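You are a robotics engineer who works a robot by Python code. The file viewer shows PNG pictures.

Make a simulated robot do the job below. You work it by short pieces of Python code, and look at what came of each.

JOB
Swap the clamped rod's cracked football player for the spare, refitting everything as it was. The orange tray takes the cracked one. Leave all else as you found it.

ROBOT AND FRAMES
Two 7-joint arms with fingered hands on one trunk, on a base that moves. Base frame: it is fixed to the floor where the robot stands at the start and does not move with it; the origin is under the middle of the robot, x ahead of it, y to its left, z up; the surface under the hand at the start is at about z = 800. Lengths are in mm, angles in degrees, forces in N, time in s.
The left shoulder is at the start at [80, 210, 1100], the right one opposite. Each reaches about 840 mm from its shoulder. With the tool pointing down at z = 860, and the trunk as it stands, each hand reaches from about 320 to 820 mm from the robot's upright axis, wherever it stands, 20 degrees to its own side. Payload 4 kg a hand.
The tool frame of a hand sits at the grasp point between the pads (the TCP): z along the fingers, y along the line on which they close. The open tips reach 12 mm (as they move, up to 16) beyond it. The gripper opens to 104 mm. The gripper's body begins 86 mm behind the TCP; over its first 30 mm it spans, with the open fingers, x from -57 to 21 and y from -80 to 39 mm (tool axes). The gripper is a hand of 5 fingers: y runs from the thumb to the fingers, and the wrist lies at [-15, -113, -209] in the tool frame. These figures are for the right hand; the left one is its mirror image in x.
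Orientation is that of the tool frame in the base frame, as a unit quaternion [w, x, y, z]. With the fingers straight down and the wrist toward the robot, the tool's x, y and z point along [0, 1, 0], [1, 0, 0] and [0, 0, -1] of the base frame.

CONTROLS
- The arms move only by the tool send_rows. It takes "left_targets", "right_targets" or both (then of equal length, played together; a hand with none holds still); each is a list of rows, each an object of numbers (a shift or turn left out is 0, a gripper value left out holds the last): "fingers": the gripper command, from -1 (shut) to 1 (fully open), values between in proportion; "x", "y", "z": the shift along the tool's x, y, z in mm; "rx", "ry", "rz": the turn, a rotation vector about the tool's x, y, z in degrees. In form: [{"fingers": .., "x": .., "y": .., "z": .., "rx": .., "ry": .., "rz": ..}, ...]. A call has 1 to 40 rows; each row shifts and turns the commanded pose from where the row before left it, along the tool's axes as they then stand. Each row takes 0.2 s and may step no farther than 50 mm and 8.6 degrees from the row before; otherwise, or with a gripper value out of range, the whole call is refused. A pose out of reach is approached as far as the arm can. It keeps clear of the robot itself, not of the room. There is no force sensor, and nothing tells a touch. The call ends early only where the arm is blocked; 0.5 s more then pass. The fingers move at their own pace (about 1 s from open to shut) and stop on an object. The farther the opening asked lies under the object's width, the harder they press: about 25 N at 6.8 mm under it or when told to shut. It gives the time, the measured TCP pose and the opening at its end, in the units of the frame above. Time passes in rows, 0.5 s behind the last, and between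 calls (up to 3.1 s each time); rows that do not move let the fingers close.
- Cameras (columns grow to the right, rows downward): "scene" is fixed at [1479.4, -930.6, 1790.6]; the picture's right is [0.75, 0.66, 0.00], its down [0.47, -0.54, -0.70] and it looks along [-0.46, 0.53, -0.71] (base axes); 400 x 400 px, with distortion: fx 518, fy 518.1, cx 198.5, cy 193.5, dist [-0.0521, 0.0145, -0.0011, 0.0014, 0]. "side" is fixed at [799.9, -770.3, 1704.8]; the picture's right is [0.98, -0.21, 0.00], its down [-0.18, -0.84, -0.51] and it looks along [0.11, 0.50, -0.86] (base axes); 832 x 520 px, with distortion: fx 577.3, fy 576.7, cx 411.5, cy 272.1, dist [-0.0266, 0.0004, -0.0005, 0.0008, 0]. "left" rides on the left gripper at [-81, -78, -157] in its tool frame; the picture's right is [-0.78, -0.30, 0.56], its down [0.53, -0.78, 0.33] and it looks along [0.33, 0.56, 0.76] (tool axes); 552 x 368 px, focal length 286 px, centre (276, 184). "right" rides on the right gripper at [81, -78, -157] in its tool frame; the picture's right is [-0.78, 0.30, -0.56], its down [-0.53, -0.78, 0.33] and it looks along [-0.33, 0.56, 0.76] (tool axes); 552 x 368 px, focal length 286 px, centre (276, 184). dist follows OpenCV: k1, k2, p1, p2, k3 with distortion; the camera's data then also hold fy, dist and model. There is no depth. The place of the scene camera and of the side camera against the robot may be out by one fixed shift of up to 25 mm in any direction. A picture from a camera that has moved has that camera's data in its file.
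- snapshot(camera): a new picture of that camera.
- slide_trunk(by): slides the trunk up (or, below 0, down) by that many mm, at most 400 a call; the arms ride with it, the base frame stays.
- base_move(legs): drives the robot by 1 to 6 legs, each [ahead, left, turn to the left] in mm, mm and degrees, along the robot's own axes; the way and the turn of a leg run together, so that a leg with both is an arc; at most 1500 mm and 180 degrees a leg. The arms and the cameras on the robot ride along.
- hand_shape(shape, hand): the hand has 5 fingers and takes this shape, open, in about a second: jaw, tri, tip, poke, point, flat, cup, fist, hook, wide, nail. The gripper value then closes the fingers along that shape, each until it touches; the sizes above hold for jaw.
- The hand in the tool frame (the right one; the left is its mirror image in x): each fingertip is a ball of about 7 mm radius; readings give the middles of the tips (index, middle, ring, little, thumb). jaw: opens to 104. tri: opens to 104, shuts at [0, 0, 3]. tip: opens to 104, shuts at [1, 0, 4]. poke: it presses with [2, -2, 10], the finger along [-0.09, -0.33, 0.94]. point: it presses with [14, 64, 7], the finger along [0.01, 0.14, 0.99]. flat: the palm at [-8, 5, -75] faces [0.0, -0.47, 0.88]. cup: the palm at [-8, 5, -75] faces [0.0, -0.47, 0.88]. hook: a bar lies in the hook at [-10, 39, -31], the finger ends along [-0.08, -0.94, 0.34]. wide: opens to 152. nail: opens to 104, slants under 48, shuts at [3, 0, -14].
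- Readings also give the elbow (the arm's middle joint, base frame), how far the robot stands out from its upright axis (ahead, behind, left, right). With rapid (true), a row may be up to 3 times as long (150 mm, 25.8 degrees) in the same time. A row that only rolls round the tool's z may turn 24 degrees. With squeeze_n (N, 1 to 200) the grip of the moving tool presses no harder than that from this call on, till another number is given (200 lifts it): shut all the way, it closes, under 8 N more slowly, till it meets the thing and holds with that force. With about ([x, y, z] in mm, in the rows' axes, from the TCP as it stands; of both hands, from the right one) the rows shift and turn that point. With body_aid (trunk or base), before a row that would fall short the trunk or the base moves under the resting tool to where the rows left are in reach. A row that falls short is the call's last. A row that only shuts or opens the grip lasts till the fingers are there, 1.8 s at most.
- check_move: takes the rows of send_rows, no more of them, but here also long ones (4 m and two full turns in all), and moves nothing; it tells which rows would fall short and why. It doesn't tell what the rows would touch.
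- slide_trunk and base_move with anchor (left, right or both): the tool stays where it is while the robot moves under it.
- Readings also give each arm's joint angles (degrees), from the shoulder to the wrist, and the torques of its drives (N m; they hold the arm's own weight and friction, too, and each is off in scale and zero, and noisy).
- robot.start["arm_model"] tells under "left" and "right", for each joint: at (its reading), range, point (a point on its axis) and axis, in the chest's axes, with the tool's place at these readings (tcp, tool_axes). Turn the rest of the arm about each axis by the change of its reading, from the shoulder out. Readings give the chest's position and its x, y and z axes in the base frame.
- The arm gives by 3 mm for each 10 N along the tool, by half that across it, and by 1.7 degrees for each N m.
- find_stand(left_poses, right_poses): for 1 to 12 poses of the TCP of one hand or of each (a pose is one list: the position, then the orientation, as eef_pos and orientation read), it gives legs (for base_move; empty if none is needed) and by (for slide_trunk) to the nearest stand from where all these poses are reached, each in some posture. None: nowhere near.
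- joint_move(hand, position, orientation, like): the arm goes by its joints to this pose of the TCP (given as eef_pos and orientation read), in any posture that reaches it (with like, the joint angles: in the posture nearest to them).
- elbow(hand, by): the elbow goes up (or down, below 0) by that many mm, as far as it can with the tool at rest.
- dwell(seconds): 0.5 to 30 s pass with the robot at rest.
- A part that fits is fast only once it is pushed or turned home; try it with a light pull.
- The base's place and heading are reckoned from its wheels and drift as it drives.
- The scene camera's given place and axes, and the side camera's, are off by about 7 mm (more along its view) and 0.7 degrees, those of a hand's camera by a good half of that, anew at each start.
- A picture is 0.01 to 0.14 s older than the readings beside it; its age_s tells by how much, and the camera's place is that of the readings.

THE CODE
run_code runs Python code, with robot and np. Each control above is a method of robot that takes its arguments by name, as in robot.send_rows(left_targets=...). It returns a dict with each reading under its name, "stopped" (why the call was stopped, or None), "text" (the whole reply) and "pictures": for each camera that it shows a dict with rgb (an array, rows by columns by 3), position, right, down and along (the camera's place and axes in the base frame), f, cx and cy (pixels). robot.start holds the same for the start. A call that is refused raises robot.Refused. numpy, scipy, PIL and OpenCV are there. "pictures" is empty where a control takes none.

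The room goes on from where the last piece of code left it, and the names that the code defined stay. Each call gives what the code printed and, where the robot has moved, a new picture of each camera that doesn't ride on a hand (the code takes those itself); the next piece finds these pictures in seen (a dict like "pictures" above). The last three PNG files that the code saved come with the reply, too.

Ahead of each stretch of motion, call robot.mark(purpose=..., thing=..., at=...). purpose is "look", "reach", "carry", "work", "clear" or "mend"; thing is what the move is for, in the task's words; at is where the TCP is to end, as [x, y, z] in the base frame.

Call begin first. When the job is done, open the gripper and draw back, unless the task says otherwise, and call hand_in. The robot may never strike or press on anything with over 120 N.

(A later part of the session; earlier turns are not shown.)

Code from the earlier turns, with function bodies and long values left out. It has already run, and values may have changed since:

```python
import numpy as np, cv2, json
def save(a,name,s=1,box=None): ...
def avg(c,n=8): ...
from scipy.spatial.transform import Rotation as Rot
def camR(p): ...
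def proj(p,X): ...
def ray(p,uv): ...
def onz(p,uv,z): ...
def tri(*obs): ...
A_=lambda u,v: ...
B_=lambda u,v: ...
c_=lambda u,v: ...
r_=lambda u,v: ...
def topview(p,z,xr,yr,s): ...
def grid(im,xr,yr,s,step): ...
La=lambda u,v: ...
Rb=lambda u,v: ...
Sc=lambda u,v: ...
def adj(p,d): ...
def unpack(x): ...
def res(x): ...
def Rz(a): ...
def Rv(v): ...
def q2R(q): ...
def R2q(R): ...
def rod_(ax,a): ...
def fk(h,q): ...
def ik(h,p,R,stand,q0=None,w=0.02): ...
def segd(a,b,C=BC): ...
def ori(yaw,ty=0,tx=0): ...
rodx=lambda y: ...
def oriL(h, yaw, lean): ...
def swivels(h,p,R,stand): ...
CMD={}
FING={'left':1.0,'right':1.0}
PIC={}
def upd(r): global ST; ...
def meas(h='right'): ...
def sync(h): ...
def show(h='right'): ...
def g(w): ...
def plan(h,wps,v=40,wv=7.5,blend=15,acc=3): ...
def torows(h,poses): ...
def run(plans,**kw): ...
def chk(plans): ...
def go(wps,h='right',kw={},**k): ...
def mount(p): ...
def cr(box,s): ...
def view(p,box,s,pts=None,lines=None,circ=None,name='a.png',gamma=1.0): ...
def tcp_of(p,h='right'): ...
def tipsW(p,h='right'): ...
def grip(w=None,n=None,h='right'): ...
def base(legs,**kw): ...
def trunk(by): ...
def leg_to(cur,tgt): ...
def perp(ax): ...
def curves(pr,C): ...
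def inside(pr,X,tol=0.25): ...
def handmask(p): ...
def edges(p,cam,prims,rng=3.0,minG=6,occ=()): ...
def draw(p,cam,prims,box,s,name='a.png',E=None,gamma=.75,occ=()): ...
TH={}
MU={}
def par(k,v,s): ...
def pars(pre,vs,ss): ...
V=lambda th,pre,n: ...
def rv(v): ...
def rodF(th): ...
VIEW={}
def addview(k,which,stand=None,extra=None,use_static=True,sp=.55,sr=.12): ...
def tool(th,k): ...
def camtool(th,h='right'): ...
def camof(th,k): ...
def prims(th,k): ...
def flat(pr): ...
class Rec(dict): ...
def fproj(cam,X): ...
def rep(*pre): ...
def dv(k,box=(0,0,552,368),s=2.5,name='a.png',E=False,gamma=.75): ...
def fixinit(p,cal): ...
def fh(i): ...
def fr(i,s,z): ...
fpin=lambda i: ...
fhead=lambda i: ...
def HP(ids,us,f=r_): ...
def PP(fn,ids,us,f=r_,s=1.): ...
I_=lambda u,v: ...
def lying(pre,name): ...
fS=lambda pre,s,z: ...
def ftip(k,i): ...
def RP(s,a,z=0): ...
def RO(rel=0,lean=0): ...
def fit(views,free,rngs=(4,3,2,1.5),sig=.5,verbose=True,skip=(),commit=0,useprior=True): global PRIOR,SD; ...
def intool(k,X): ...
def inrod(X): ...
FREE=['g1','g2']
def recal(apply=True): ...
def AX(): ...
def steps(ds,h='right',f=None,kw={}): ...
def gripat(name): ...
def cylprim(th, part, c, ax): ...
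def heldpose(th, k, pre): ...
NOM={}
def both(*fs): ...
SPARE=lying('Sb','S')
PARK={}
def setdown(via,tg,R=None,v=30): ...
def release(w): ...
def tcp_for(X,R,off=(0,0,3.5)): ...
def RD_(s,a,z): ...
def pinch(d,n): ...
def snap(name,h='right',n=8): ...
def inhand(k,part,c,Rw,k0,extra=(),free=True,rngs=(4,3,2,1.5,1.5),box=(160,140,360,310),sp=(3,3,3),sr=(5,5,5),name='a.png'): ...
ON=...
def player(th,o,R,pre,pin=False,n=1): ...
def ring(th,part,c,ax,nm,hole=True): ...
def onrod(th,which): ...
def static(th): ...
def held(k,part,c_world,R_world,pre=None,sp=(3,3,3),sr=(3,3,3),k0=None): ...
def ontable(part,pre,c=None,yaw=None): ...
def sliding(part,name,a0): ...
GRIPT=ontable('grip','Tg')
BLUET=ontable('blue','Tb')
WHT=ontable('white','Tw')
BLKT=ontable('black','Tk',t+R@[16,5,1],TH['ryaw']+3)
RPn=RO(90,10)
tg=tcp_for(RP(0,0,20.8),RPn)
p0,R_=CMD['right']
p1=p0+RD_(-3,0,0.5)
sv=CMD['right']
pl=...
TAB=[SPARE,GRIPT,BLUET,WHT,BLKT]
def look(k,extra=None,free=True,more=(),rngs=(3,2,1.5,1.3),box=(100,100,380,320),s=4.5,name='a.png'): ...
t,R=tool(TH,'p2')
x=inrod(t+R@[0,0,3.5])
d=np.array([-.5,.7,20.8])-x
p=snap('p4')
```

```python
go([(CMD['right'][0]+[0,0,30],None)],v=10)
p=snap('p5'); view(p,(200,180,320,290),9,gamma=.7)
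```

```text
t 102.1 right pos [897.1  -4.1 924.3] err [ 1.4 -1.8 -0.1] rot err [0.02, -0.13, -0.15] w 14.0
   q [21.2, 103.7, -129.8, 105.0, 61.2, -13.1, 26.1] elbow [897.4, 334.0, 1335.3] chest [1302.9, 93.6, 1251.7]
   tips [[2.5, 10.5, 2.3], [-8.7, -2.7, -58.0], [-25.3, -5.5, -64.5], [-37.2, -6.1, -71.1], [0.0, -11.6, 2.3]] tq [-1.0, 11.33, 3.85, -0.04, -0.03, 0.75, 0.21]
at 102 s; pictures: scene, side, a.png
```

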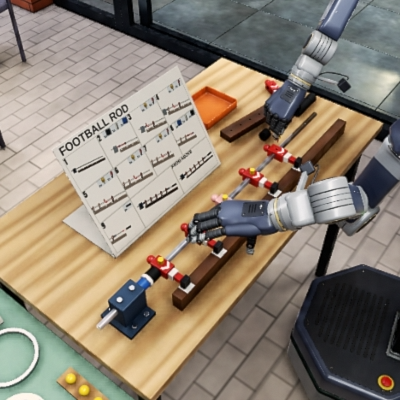

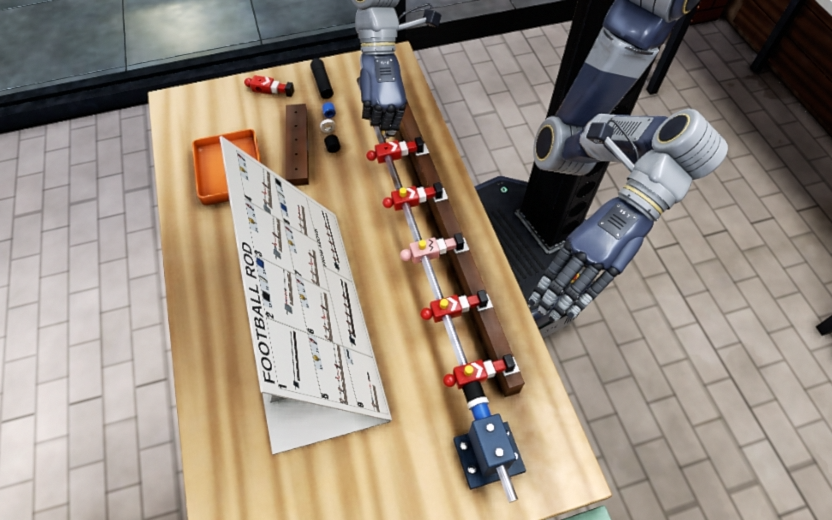

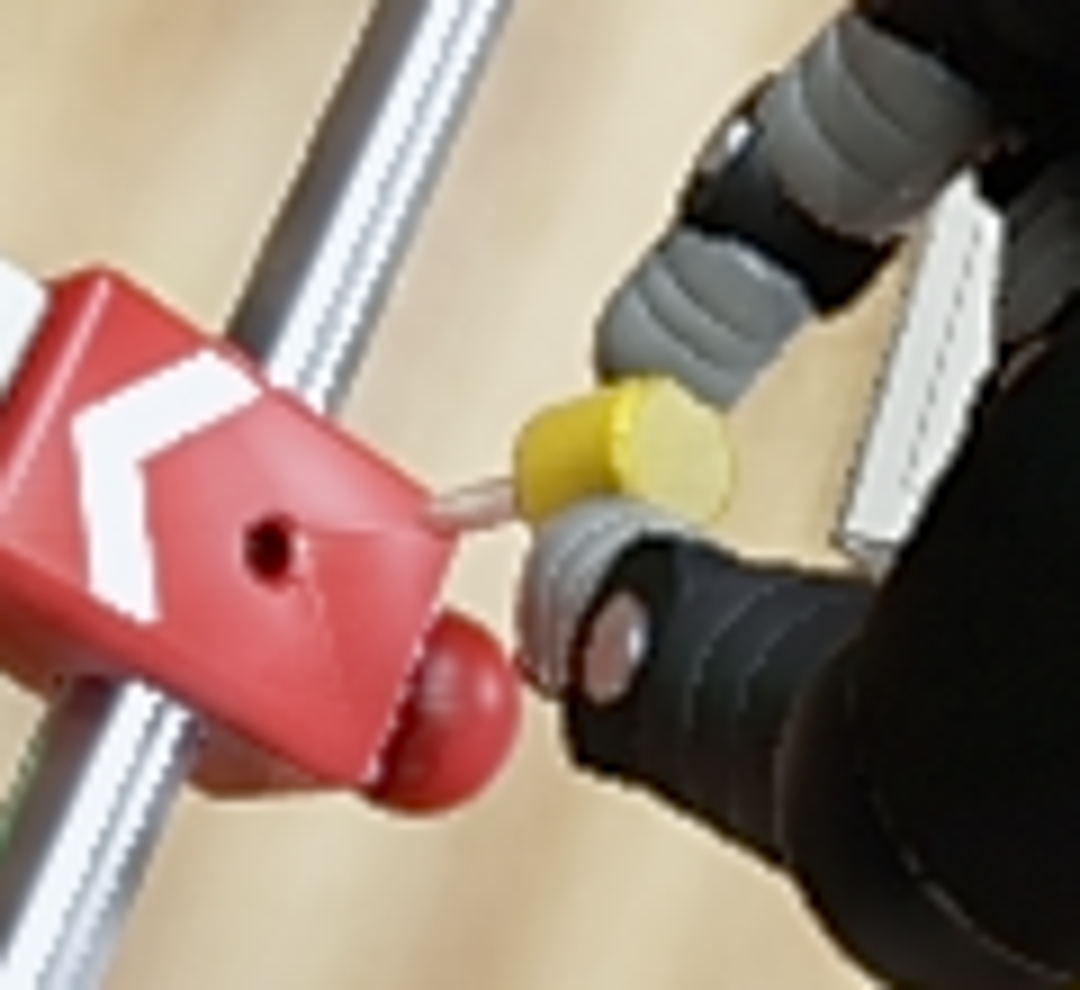

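```python
par('ps',1.9,.4); par('pl',19,3)
def pinprims(th,c,ax,nm,shank=True):   # c: middle of the head's underside, ax: up
    P_={nm+'h':('cyl',c+ax*(th['pz0']-13),c+ax*(th['pz']-13),th['pr'],36,8)}
    if shank: P_[nm+'k']=('cyl',c-ax*th['pl'],c-ax*.05,th['ps'],0,16)
    return P_
def handmask(p):
    m=np.zeros(p['rgb'].shape[:2],np.uint8)
    if 'tips' not in p: return m
    h=p.get('hand','right'); t,R=tcp_of(p,h); tp=p['tips']
    fl=(lambda q:q) if h=='right' else (lambda q:[(551-u,v) for u,v in q])
    cv2.fillPoly(m,[np.array(fl([(333,150),(345,128),(380,125),(440,160),(552,228),(552,368),(385,368),(372,280),(322,303),(298,300),(286,275),(292,245),(300,225),(300,195),(322,175)]),np.int32)],1)
    tight=p.get('tight',False)
    for i,knee,r1,r2 in([(0,(340,152),13,17),(4,(315,275),13.5 if tight else 17,25)]+([(1,(345,175),12,15),(2,(350,190),12,15)] if tp[1][2]>-15 else [])):
        u=proj(p,tp[i]@R.T+t)[0]+[0,-3]; kn=np.array(fl([knee])[0],float)
        if tight and i==0: u=u+[4,-9]; r1=9
        mid=(u+kn)/2+([0,-8] if i==0 else [0,10] if i==4 else [0,0])
        for a,b,ra,rb in((u,mid,r1,(r1+r2)/2),(mid,kn,(r1+r2)/2,r2)):
            for s in np.linspace(0,1,12): cv2.circle(m,tuple(int(x) for x in a+(b-a)*s),int(ra+(rb-ra)*s),1,-1)
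    return m
ON=[a for a in ON if a!='pin5']; par('da5',0,1); par('dr5',0,2)
def heldfit(k,part,c,Rw,k0,more=(),free=True,extra=None,rngs=(3,2,1.5,1.3,1.3),box=(215,190,305,270),s=12,sp=(1.5,1.5,1.5),sr=(5,5,5),name='a.png',new=True):
    p=snap(k) if new else PIC[k]; p['free']=free; p['tight']=True; p.pop('mask',None); addview(k,ON,sp=.7 if free else 1.,sr=.12 if free else .25)
    if free and k not in FREE: FREE.append(k)
    VIEW[k]['extra']=both(*(TAB if extra is None else extra),held(k,part,c,Rw,k0=k0,sp=sp,sr=sr))
    fit([k],['n_%s_*'%k,'h_%s_*'%k]+list(more),rngs=rngs); rep('h_%s_*'%k,*more)
    c,Rp=heldpose(TH,k,'h_%s_'%k); Rr=rodF(TH)[1]
    print('part in rod',np.round(inrod(c),2).tolist(),'rot',np.round(np.degrees(Rot.from_matrix(Rr.T@Rp).as_rotvec()),1),'true-cmd',np.round(Rr.T@(tool(TH,k)[0]-CMD['right'][0]),2).tolist())
    if name: dv(k,box,s,gamma=.7,name=name,E=True)
    return c,Rp
print('pin in tool at grasp',intool('p3',RP(0,0,13)))
c,Rp=heldfit('p5','pin',RP(0,0,13),rodF(TH)[1],'p3',more=('ps','da5','dr5'),new=False)
cam=camof(TH,'p5'); print([ (l,np.round((proj(cam,c-Rp[:,2]*l)[0]+.5-[215,190])*12)) for l in(15,18,21,24)])
```

```text
pin in tool at grasp [ 2.3 -0.2 11.4]
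p5:958/0.18
ps=2.00(0.09) da5=0.48(0.10) dr5=-0.29(0.21) h_p5_0=2.58(0.49) h_p5_1=0.43(0.52) h_p5_2=12.62(1.01) h_p5_3=3.53(0.88) h_p5_4=-0.82(0.94) h_p5_5=0.00(5.00)
part in rod [0.14, -0.75, 52.22] rot [ 3.6 -0.8  0.1] true-cmd [0.51, -0.3, 0.61]
[(15, array([408., 568.])), (18, array([377., 576.])), (21, array([347., 583.])), (24, array([317., 590.]))]
at 102 s; pictures: a.png
```

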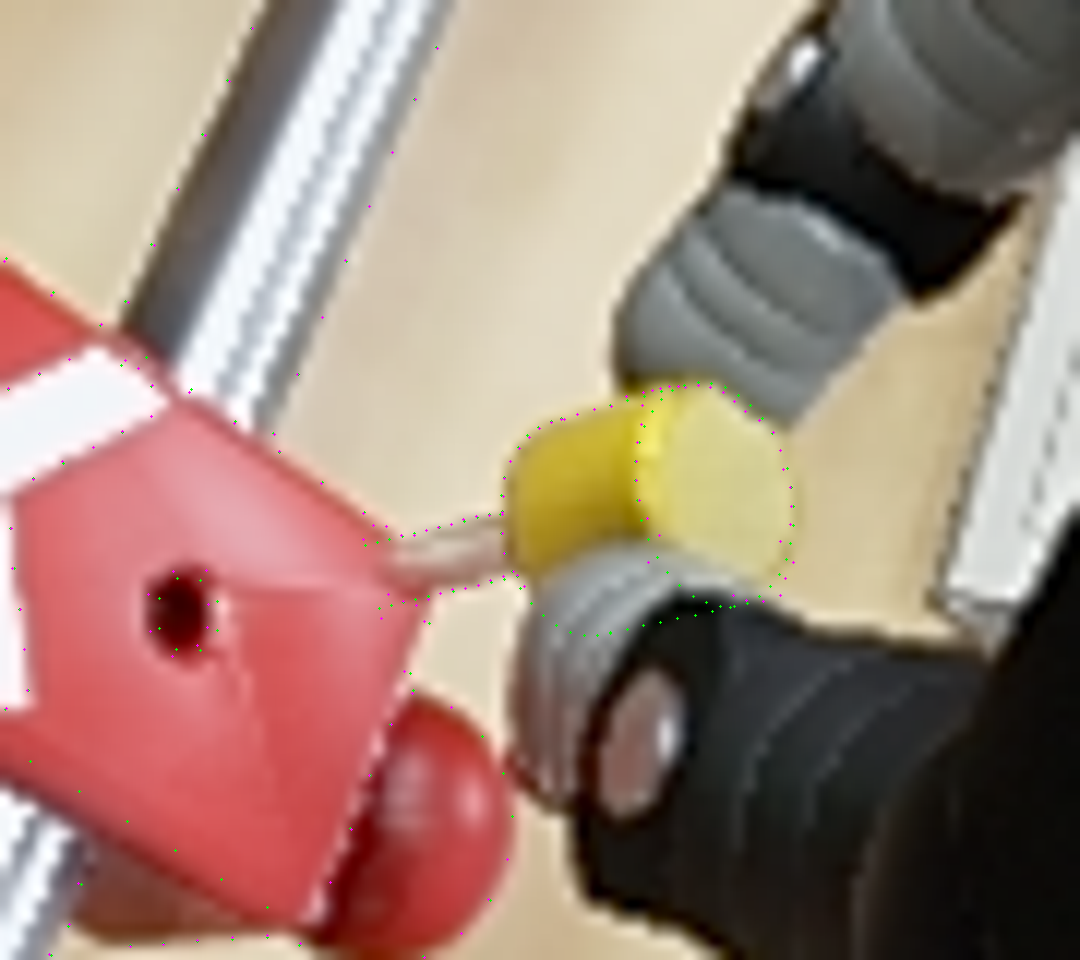

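```python
def HOLE(i): return np.array([TH['B0'],TH['B1'],TH['tab']])+rv([0,0,TH['B2']])@[0,(i-2)*TH['bp'],TH['bh']]
def align(a,b):
    v=np.cross(a,b); s=np.linalg.norm(v); return np.eye(3) if s<1e-9 else rod_(v/s,np.arctan2(s,a@b))
def aim_pin(k,tipat,Rnom,L=17.5,gain=1.0):
    x=V(TH,'h_%s_'%k,6); ax=(NOM['h_%s_'%k]@rv(x[3:]*gain))[:,2]; R=align(Rnom@ax,np.array([0,0,1.]))@Rnom
    axf=(NOM['h_%s_'%k]@rv(x[3:]))[:,2]
    return np.array(tipat)-R@(x[:3]-axf*L),R
robot.mark(purpose='carry',thing='pin of the outer player',at=(HOLE(4)+[0,0,13]).tolist())
r=upd(robot.elbow(hand='right',by=-240)); show()
t_,R_=aim_pin('p5',HOLE(4)+[0,0,5],RPn,gain=.85)
go([(t_+[15,-20,35],R_),(t_,R_)],v=40)
c,Rp=heldpose(TH,'p5','h_p5_')
c,Rp=heldfit('p6','pin',c,Rp,'p5',sp=(1,1,1),sr=(3,3,3))
print('tip-hole',c-Rp[:,2]*17.5-HOLE(4))
cam=camof(TH,'p6'); print([ (l,np.round((proj(cam,c-Rp[:,2]*l)[0]+.5-[215,190])*12)) for l in(15,18,21,24)])
view(PIC['p6'],(215,190,305,270),12,name='b.png',gamma=.7)
```

```text
t 103.9 right pos [895.5  -4.8 923.9] err [-0.2 -2.5 -0.5] rot err [0.02, -0.13, -0.15] w 14.0
   q [38.4, 60.0, -93.8, 105.1, 59.0, -56.1, -14.7] elbow [951.1, 410.6, 1102.9] chest [1303.3, 93.8, 1251.3]
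   tips [[2.5, 10.5, 2.3], [-8.7, -2.7, -58.0], [-25.3, -5.5, -64.5], [-37.2, -6.1, -71.1], [3.6, -10.2, 1.5]] tq [-0.48, 9.2, 4.04, 3.34, 0.0, 0.98, 0.28]
t 106.4 right pos [742.1 190.6 856.4] err [-0.1 -3.  -0.8] rot err [0.0, 0.1, -0.0] w 13.9
   q [59.5, 57.8, -88.5, 73.3, 94.8, -58.4, -79.0] elbow [1019.5, 474.4, 1089.4] chest [1303.3, 94.5, 1249.6]
   tips [[1.8, 12.3, 3.0], [-8.7, -2.7, -58.0], [-25.3, -5.5, -64.5], [-37.2, -6.1, -71.1], [1.5, -10.1, 1.7]] tq [-0.18, 10.86, 4.73, 3.71, 0.67, 0.5, 0.23]
p6:565/0.17
h_p6_0=2.85(0.37) h_p6_1=1.25(0.40) h_p6_2=12.66(0.74) h_p6_3=-1.58(0.92) h_p6_4=1.55(1.04) h_p6_5=-0.00(3.00)
part in rod [-148.62, 197.87, -15.86] rot [-1.1  1.5  0.1] true-cmd [-0.5, -0.34, -0.37]
tip-hole [-0.7 -1.7  4.6]
[(15, array([415., 553.])), (18, array([386., 560.])), (21, array([357., 567.])), (24, array([328., 573.]))]
at 106 s; pictures: scene, side, a.png, b.png
```

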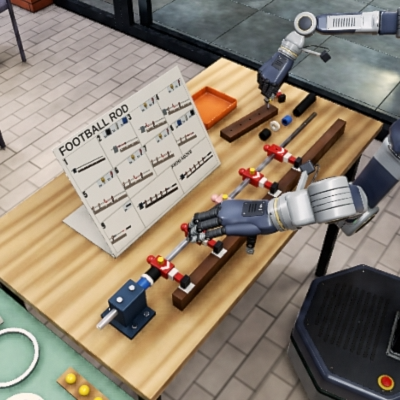

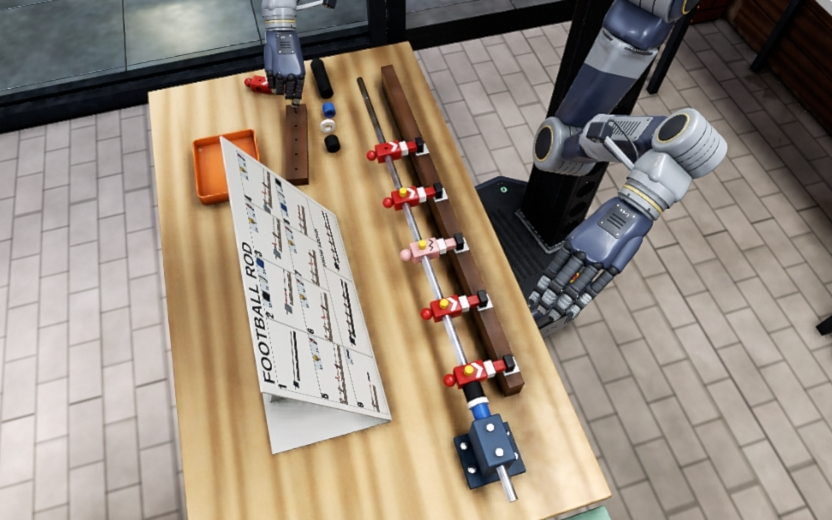

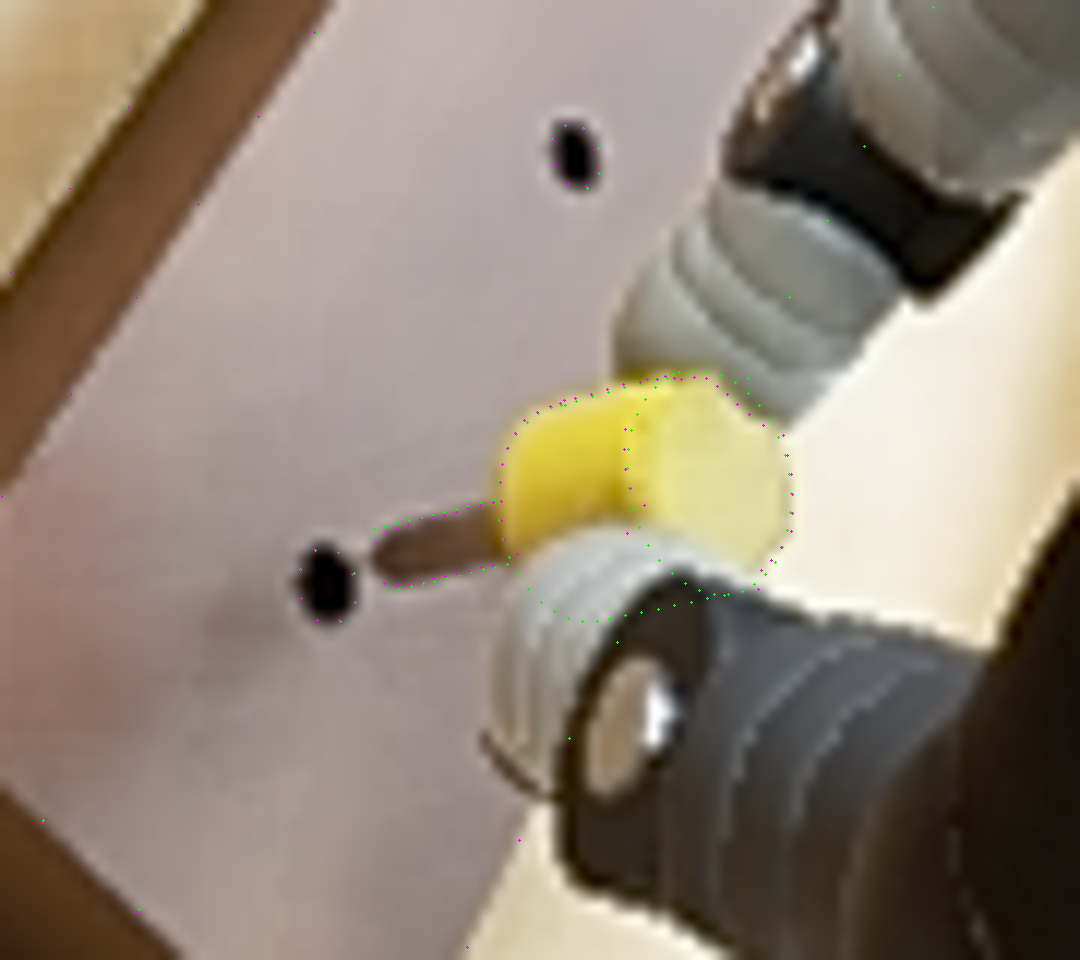

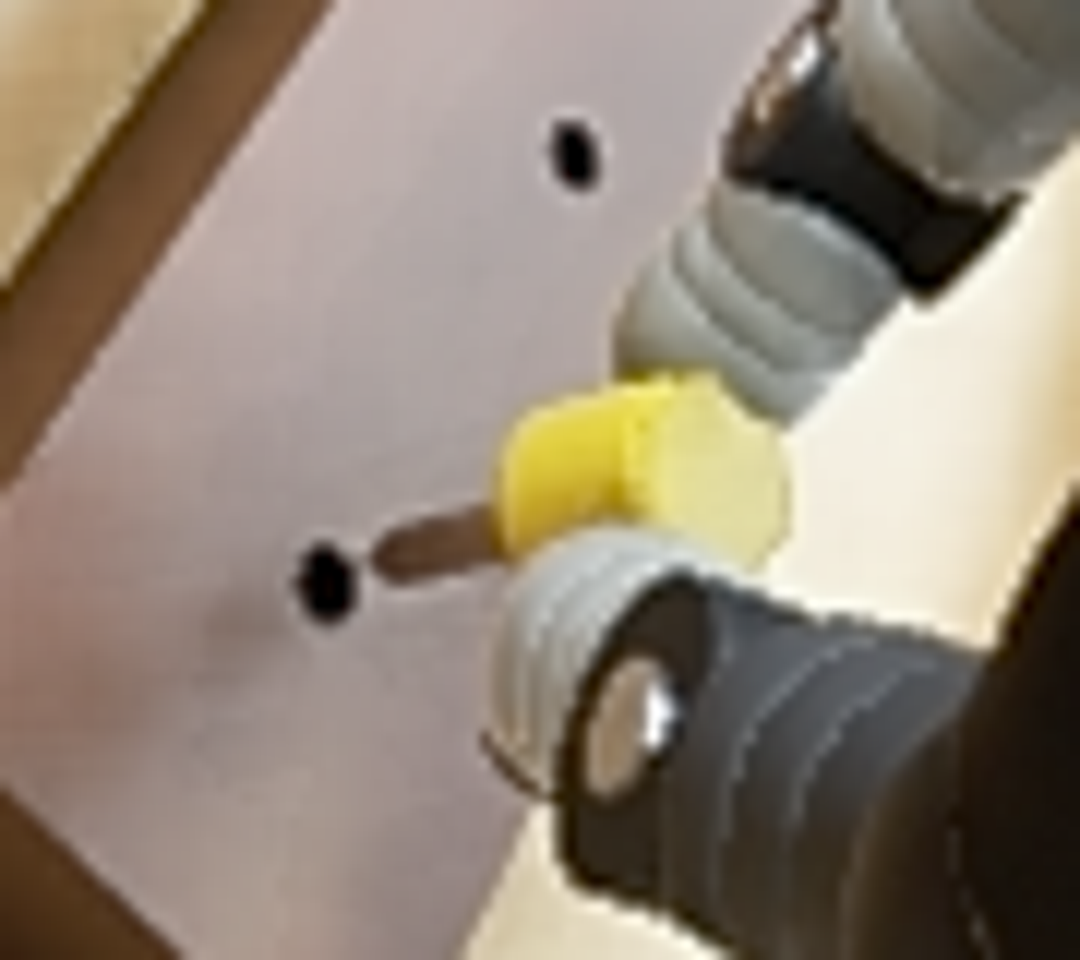

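```python
MU['pl']=TH['pl']=16.5
steps([[.5,1.3,-.5],[0,0,-2],[0,0,-2.5],[0,0,-3]])
c,Rp=heldpose(TH,'p6','h_p6_')
c,Rp=heldfit('p7','pin',c,Rp,'p6',sp=(1,1,1),sr=(3,3,3),free=False)
print('head-hole',c-HOLE(4))
```

```text
t 107.4 right pos [742.3 195.1 849.5] err [-0.4  0.2  0.2] rot err [-0.22, 0.21, 0.02] w 13.9
   q [59.8, 56.8, -88.6, 72.5, 94.6, -58.1, -80.2] elbow [1020.5, 474.0, 1085.3] chest [1303.3, 94.5, 1249.7]
   tips [[1.8, 12.3, 3.0], [-8.7, -2.7, -58.0], [-25.3, -5.5, -64.5], [-37.2, -6.1, -71.1], [1.5, -10.1, 1.7]] tq [-0.4, 10.49, 3.94, 3.97, 0.57, 0.37, 0.28]
p7:550/0.16
h_p7_0=2.61(0.37) h_p7_1=1.23(0.40) h_p7_2=12.70(0.72) h_p7_3=0.01(0.86) h_p7_4=0.61(0.91) h_p7_5=-0.00(3.00)
part in rod [-147.82, 199.59, -23.99] rot [-1.2  2.3  0.1] true-cmd [0.04, 0.1, -0.51]
head-hole [ 0.5  0.4 14. ]
at 107 s; pictures: scene, side, a.png
```

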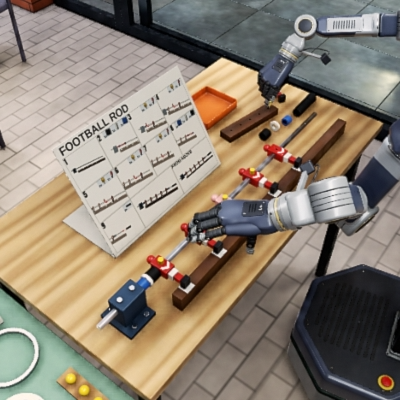

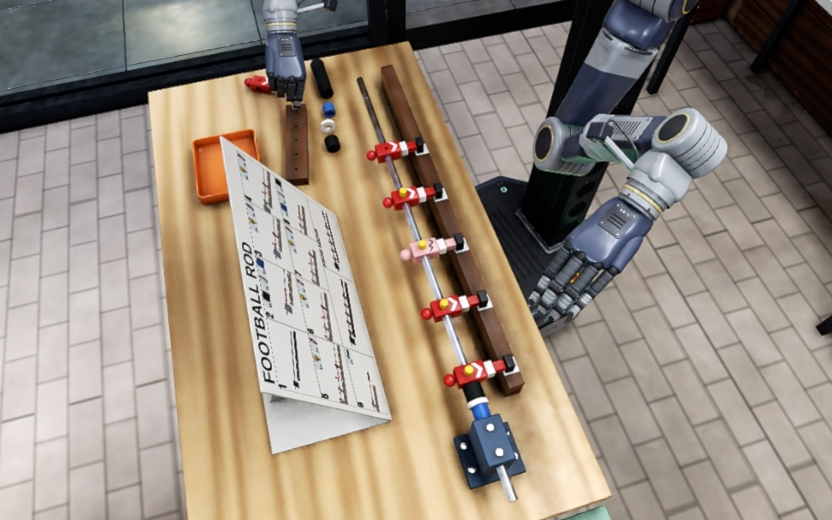

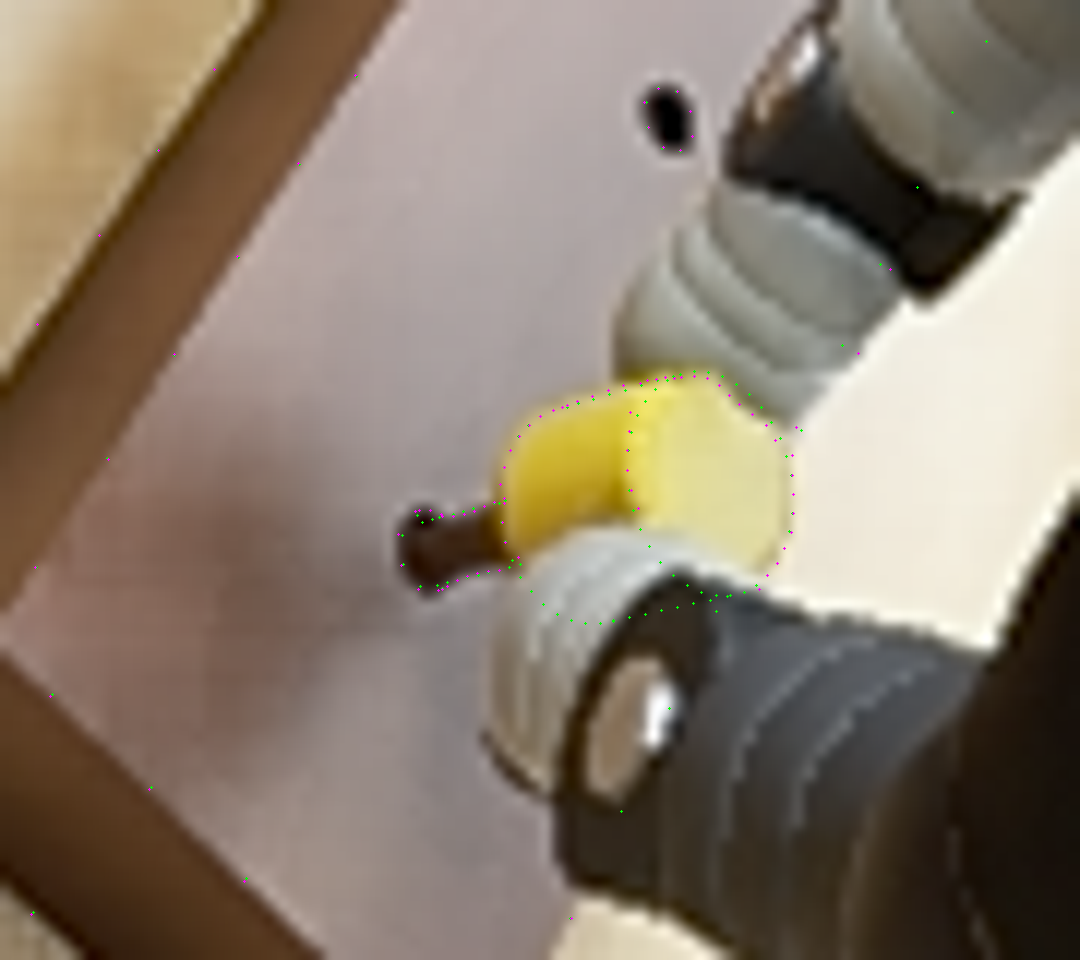

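```python
steps([[0,0,-3],[0,0,-3.5],[0,0,-3],[0,0,-2]])
c,Rp=heldpose(TH,'p7','h_p7_')
c,Rp=heldfit('p8','pin',c,Rp,'p7',sp=(1,1,1),sr=(3,3,3),free=False,name='b.png')
print('head-hole',c-HOLE(4))
PARK['pin5']=[CMD['right'][0].copy(),CMD['right'][1].copy()]
p,R=CMD['right']; run({'right':[(p,R,g(13)),(p,R,g(18)),(p,R,g(26))]}); show()
def inblock(i,pre,new=False):
    if new: pars(pre,[0,0,1],[.3,.3,4])
    def f(th,k):
        c=np.array([th['B0'],th['B1'],th['tab']])+rv([0,0,th['B2']])@[0,(i-2)*th['bp'],th['bh']]+V(th,pre,3)
        return pinprims(th,c,np.array([0,0,1.]),pre,False)
    return f
PB5=inblock(4,'Q5',True); TAB.append(PB5)
look('p9',more=('Q5*',),box=(215,190,305,270),s=12)
```

```text
t 108.5 right pos [743.4 195.5 838.5] err [0.7 0.6 0.8] rot err [0.12, 0.21, -0.01] w 13.9
   q [59.5, 55.7, -88.7, 71.3, 94.3, -57.7, -81.6] elbow [1025.8, 474.2, 1079.6] chest [1303.3, 94.5, 1249.7]
   tips [[1.8, 12.3, 3.0], [-8.7, -2.7, -58.0], [-25.3, -5.5, -64.5], [-37.2, -6.1, -71.1], [1.5, -10.1, 1.7]] tq [0.18, 10.24, 4.01, 4.15, 0.63, 0.36, 0.31]
p8:507/0.19
h_p8_0=2.64(0.37) h_p8_1=1.30(0.43) h_p8_2=12.78(0.72) h_p8_3=-0.31(1.37) h_p8_4=-0.11(0.97) h_p8_5=0.00(3.00)
part in rod [-147.86, 200.13, -33.86] rot [-1.5  2.4  0.2] true-cmd [0.04, 0.71, 1.2]
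head-hole [0.4 0.9 4.1]
t 110.0 right pos [743.7 195.5 838.5] err [1.  0.6 0.8] rot err [0.12, 0.21, -0.01] w 27.5
   q [59.6, 55.7, -88.7, 71.3, 94.2, -57.7, -81.5] elbow [1025.8, 474.2, 1079.6] chest [1303.4, 94.5, 1249.7]
   tips [[0.3, 19.7, 3.9], [-8.7, -3.5, -48.5], [-24.7, -7.1, -57.8], [-37.6, -8.6, -63.3], [0.8, -21.3, 2.8]] tq [-0.48, 10.7, 4.32, 3.88, 0.76, 0.33, 0.25]
p9:524/0.20
p9 pinch in rod [-148.29, 201.88, -24.43] true-cmd [0.4, 0.61, 1.11] [-0.23, 0.34, -0.03]
Q50=-0.30(0.22) Q51=0.19(0.20) Q52=-0.22(0.31)
at 110 s; pictures: scene, side, b.png, a.png
```

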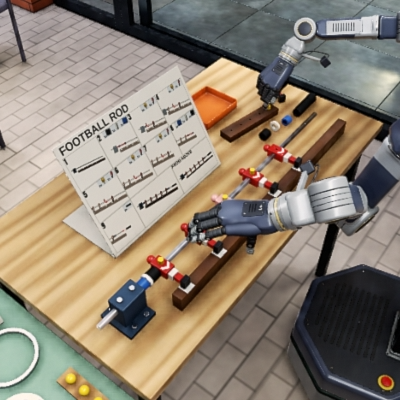

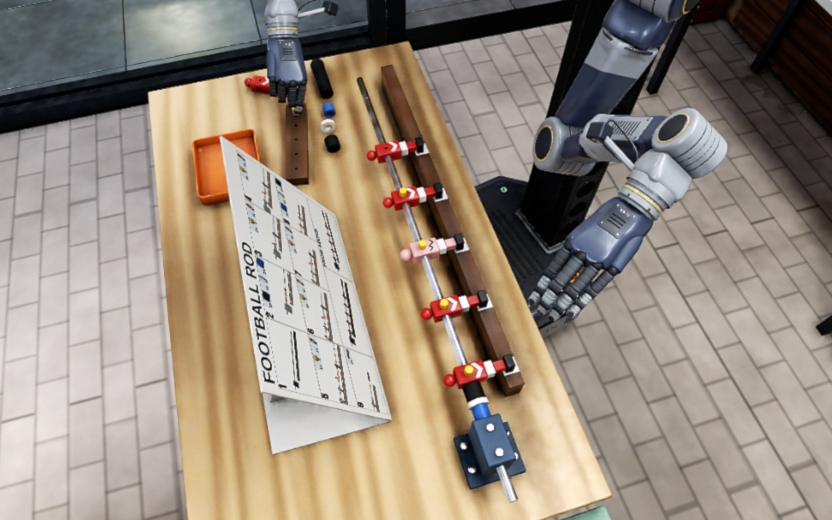

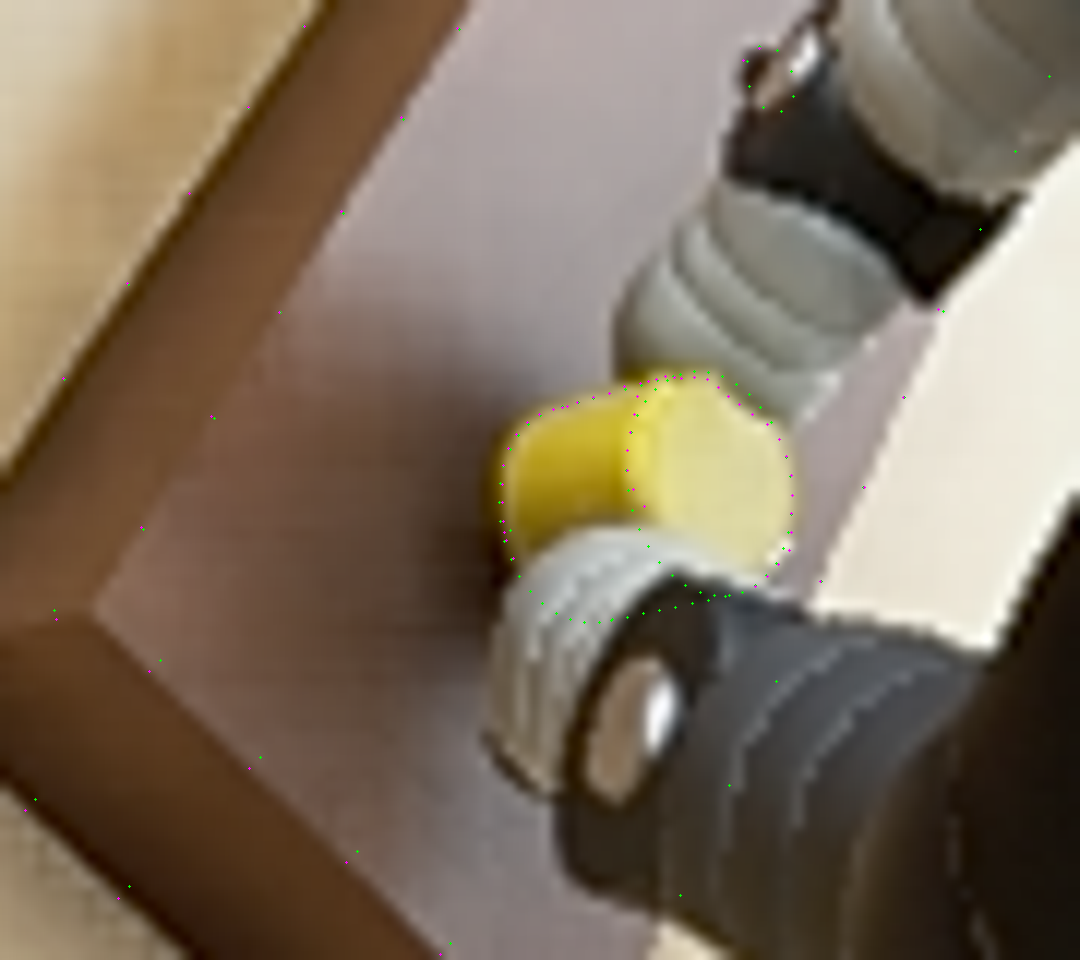

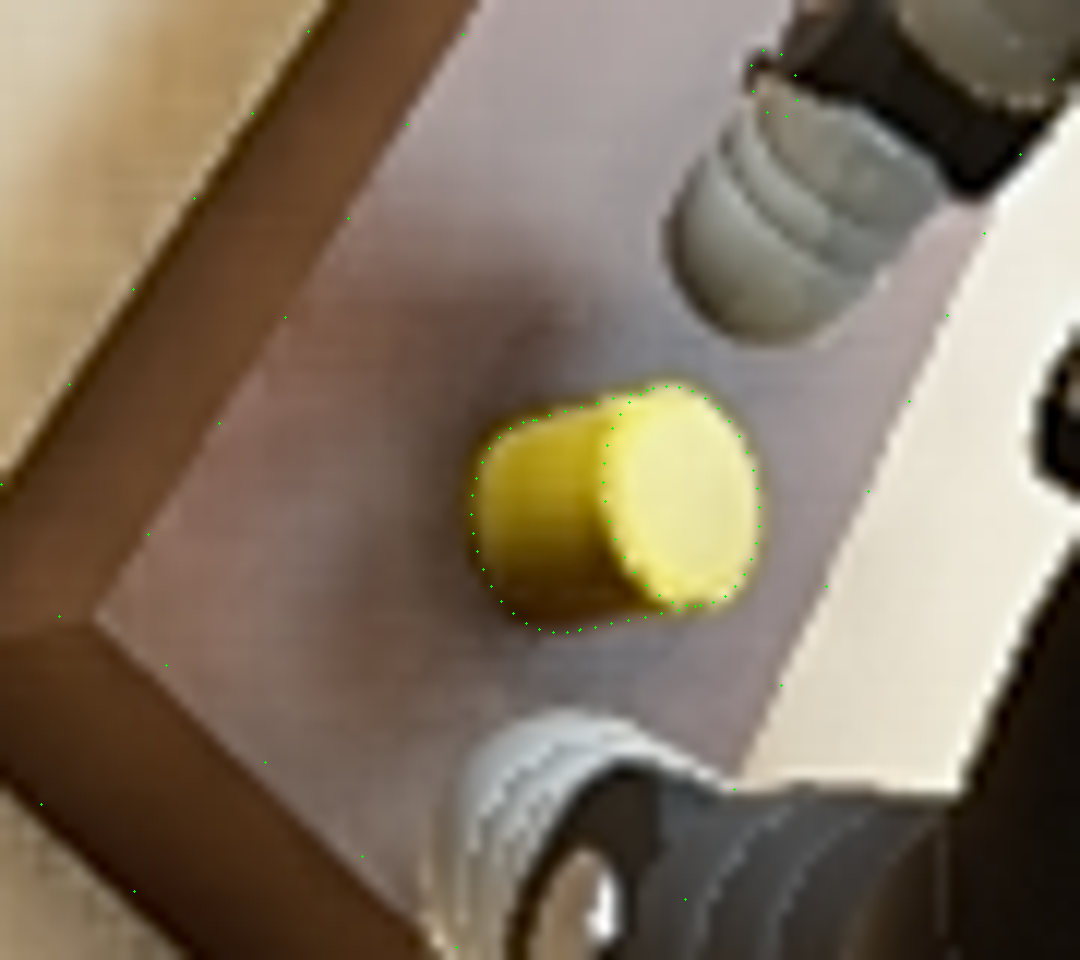

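```python
RPl=RO(90,10); tg=tcp_for(RP(18.3,1.0,1.0),RPl)
robot.mark(purpose='reach',thing='outer player',at=tg.tolist())
p0,R_=CMD['right']
go([(p0+[0,0,30],None,34),(p0+[50,-60,70],RPl,44),(tg+[0,0,45],RPl,44),(tg+[0,0,22],RPl,44)],v=40)
look('q1',more=('da5','dr5'),name='b.png',box=(100,100,380,320))
d=tg-tool(TH,'q1')[0]+RD_(0,TH['da5'],0); print(d)
go([(CMD['right'][0]+d,None,42)],v=12)
look('q2',more=('da5','dr5'))
```

```text
t 112.5 right pos [915.7  -0.7 886. ] err [ 0.4 -0.  -0.3] rot err [0.0, 0.21, -0.27] w 43.7
   q [41.1, 54.5, -99.9, 105.2, 51.8, -52.7, -14.1] elbow [972.0, 411.1, 1080.0] chest [1304.0, 93.5, 1250.7]
   tips [[-0.6, 28.5, 4.3], [-9.0, -4.0, -46.9], [-25.0, -7.0, -55.6], [-36.2, -9.0, -61.6], [0.0, -29.9, 1.9]] tq [-0.3, 7.2, 4.0, 4.16, 0.09, 0.92, 0.19]
q1:759/0.19
q1 pinch in rod [18.5, 1.94, 24.09] true-cmd [0.21, 0.94, 1.09] [-0.03, 0.09, -0.12]
da5=0.51(0.11) dr5=0.14(0.17)
[ -0.2  -0.4 -23.1]
t 113.7 right pos [915.2  -0.3 861.9] err [ 0.1  0.8 -1.4] rot err [0.0, 0.21, -0.27] w 42.9
   q [41.8, 52.2, -102.3, 102.4, 50.1, -49.8, -15.9] elbow [978.7, 411.6, 1071.5] chest [1304.0, 93.4, 1250.7]
   tips [[0.5, 28.5, 4.2], [-9.0, -4.0, -46.9], [-25.0, -7.0, -55.6], [-36.2, -9.0, -61.6], [0.0, -28.6, 2.7]] tq [-0.29, 7.23, 3.94, 4.63, -0.01, 0.85, 0.27]
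q2:639/0.23
q2 pinch in rod [17.63, 1.69, 0.15] true-cmd [-0.46, 1.12, 0.24] [-0.07, 0.09, -0.12]
da5=0.44(0.12) dr5=0.15(0.16)
at 114 s; pictures: scene, side, b.png, a.png
```

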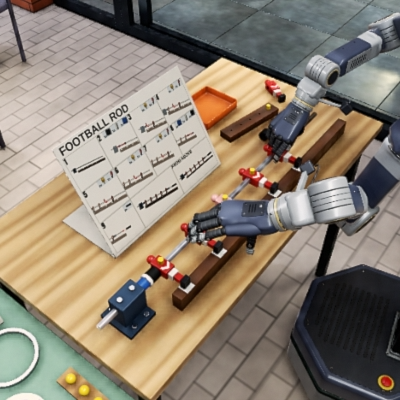

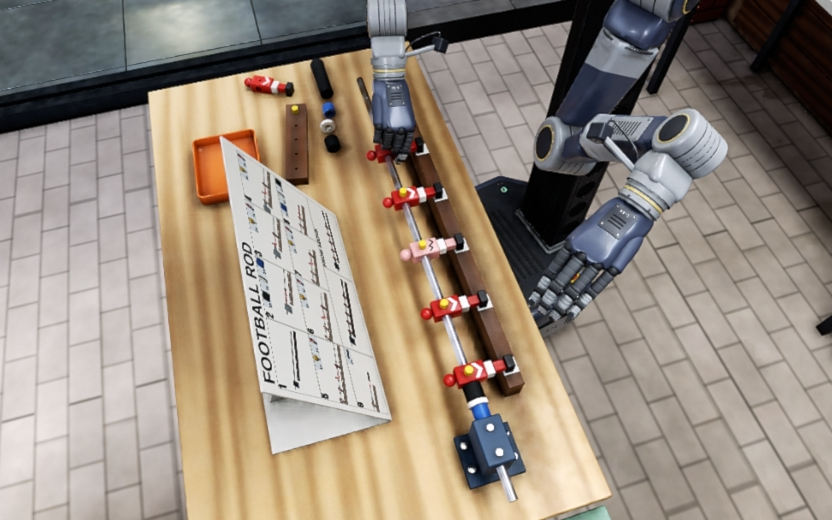

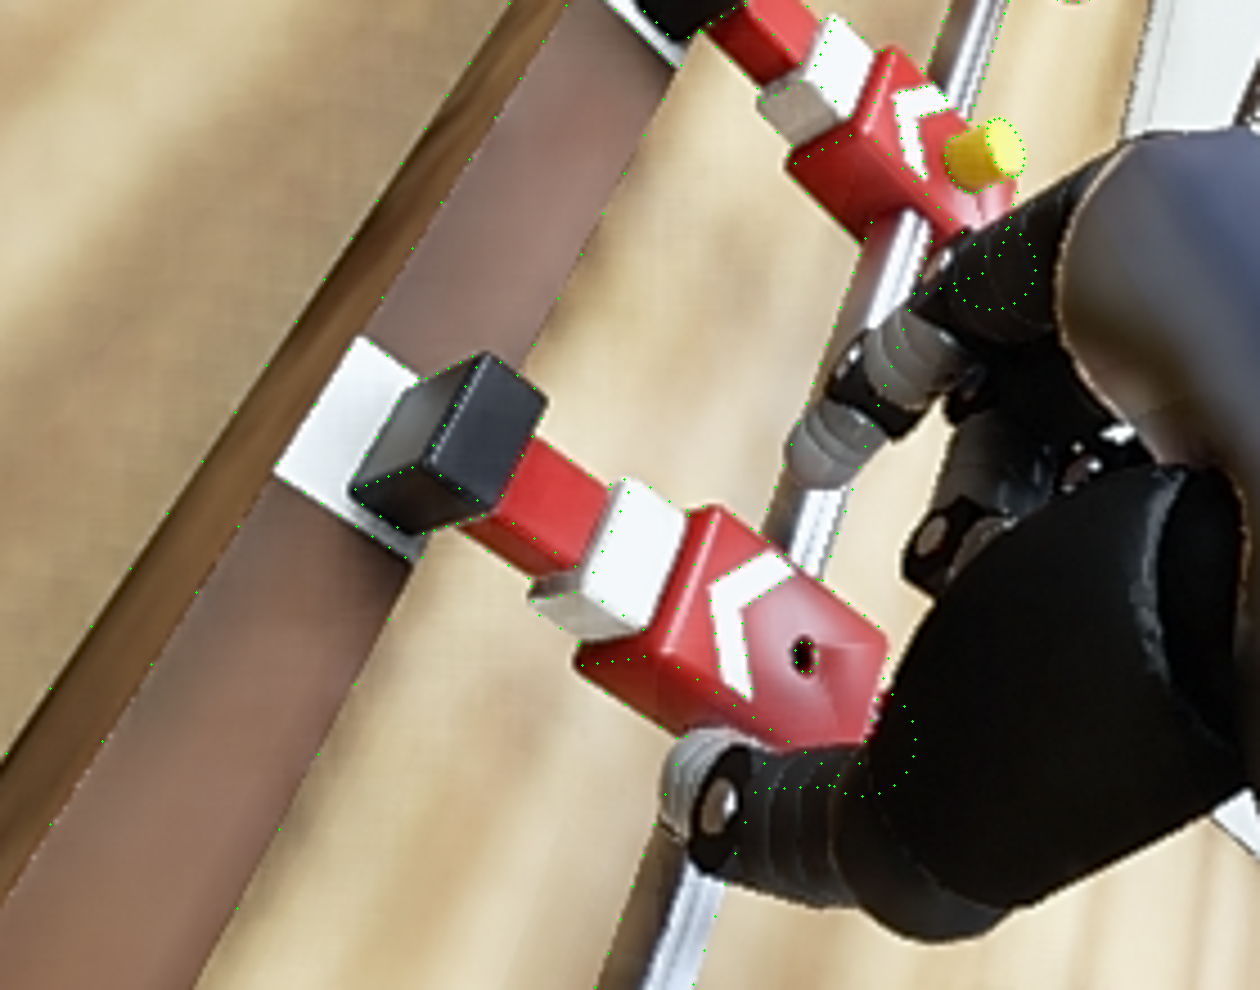

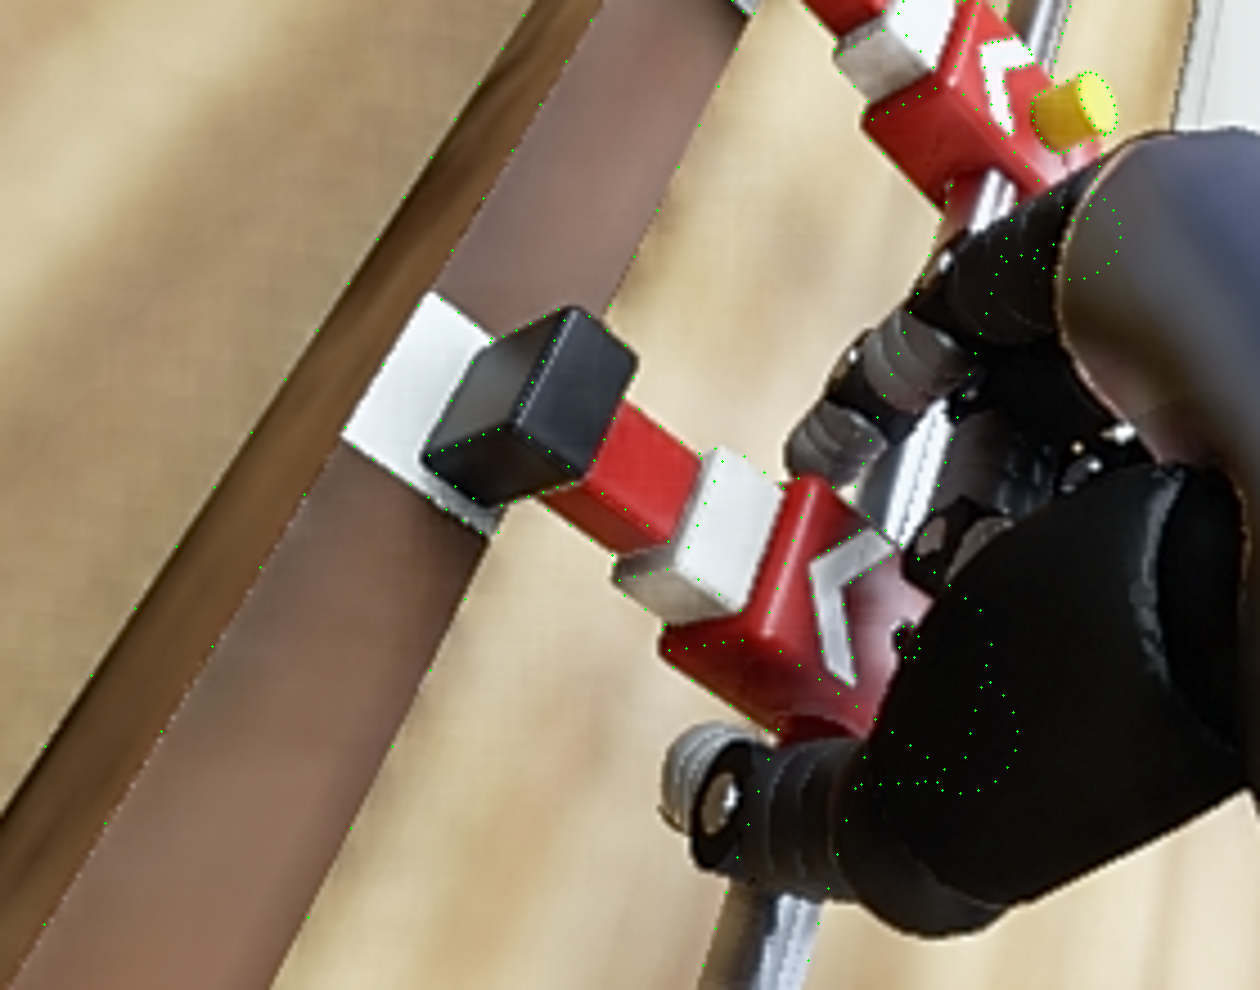

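```python
pinch(RD_(.7,0,.7),15)
ON=[a for a in ON if a!='P5']
c,Rp=heldfit('q3','player',RP(0,.5,0),rodF(TH)[1],None,free=False,box=(160,140,330,290),s=7,name='b.png')
def about(c,Q,T): return Q@(T[0]-c)+c,Q@T[1]
t_,R_=about(RP(0,0,0),rodF(TH)[1]@rv([0,-1,0])@rodF(TH)[1].T,CMD['right'])
robot.mark(purpose='work',thing='outer player: slide it off the rod',at=(t_+AX()*245).tolist())
go([(t_+AX()*25,R_),(t_+AX()*200,R_)],v=22)
c,Rp=heldfit('q4','player',c,Rp,'q3',free=False,box=(160,140,330,290),s=7)
```

```text
t 115.4 right pos [915.9  -1.2 862.9] err [ 0.1 -0.1 -1.1] rot err [0.0, 0.21, -0.27] w 26.3
   q [41.8, 52.1, -102.4, 102.6, 49.8, -49.9, -15.7] elbow [980.2, 413.4, 1068.7] chest [1303.9, 93.4, 1250.6]
   tips [[-0.2, 19.3, 4.5], [-9.2, -4.2, -52.1], [-24.7, -6.8, -59.4], [-35.5, -6.9, -66.1], [0.4, -18.5, 3.1]] tq [-0.65, 7.31, 4.18, 4.91, 0.0, 0.95, 0.24]
q3:720/0.22
h_q3_0=-18.52(0.14) h_q3_1=1.29(0.20) h_q3_2=7.24(0.29) h_q3_3=0.96(0.45) h_q3_4=-0.57(0.24) h_q3_5=-0.66(0.20)
part in rod [0.02, 0.48, -0.05] rot [ 0.9 -0.7 -0.6] true-cmd [0.13, 1.17, -0.23]
t 118.1 right pos [910.1 198.4 864.4] err [ 0.1 -0.4  0.1] rot err [-0.0, 0.29, -0.16] w 25.7
   q [82.8, 68.6, -118.2, 110.7, 84.7, -41.8, -58.0] elbow [1098.8, 551.4, 1147.3] chest [1303.6, 94.1, 1250.0]
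   tips [[1.6, 19.9, 4.2], [-8.8, -1.8, -59.4], [-24.3, -3.8, -64.4], [-37.0, -5.7, -69.9], [-0.2, -19.2, 2.7]] tq [-0.94, 7.83, 3.76, 3.68, 0.43, 0.33, 0.31]
q4:667/0.21
h_q4_0=-18.65(0.16) h_q4_1=2.10(0.19) h_q4_2=7.76(0.29) h_q4_3=1.44(0.42) h_q4_4=-1.11(0.23) h_q4_5=2.50(0.19)
part in rod [0.13, 199.35, 0.03] rot [ 2.2 -2.5  2. ] true-cmd [0.48, 0.85, 0.25]
at 118 s; pictures: scene, side, b.png, a.png
```

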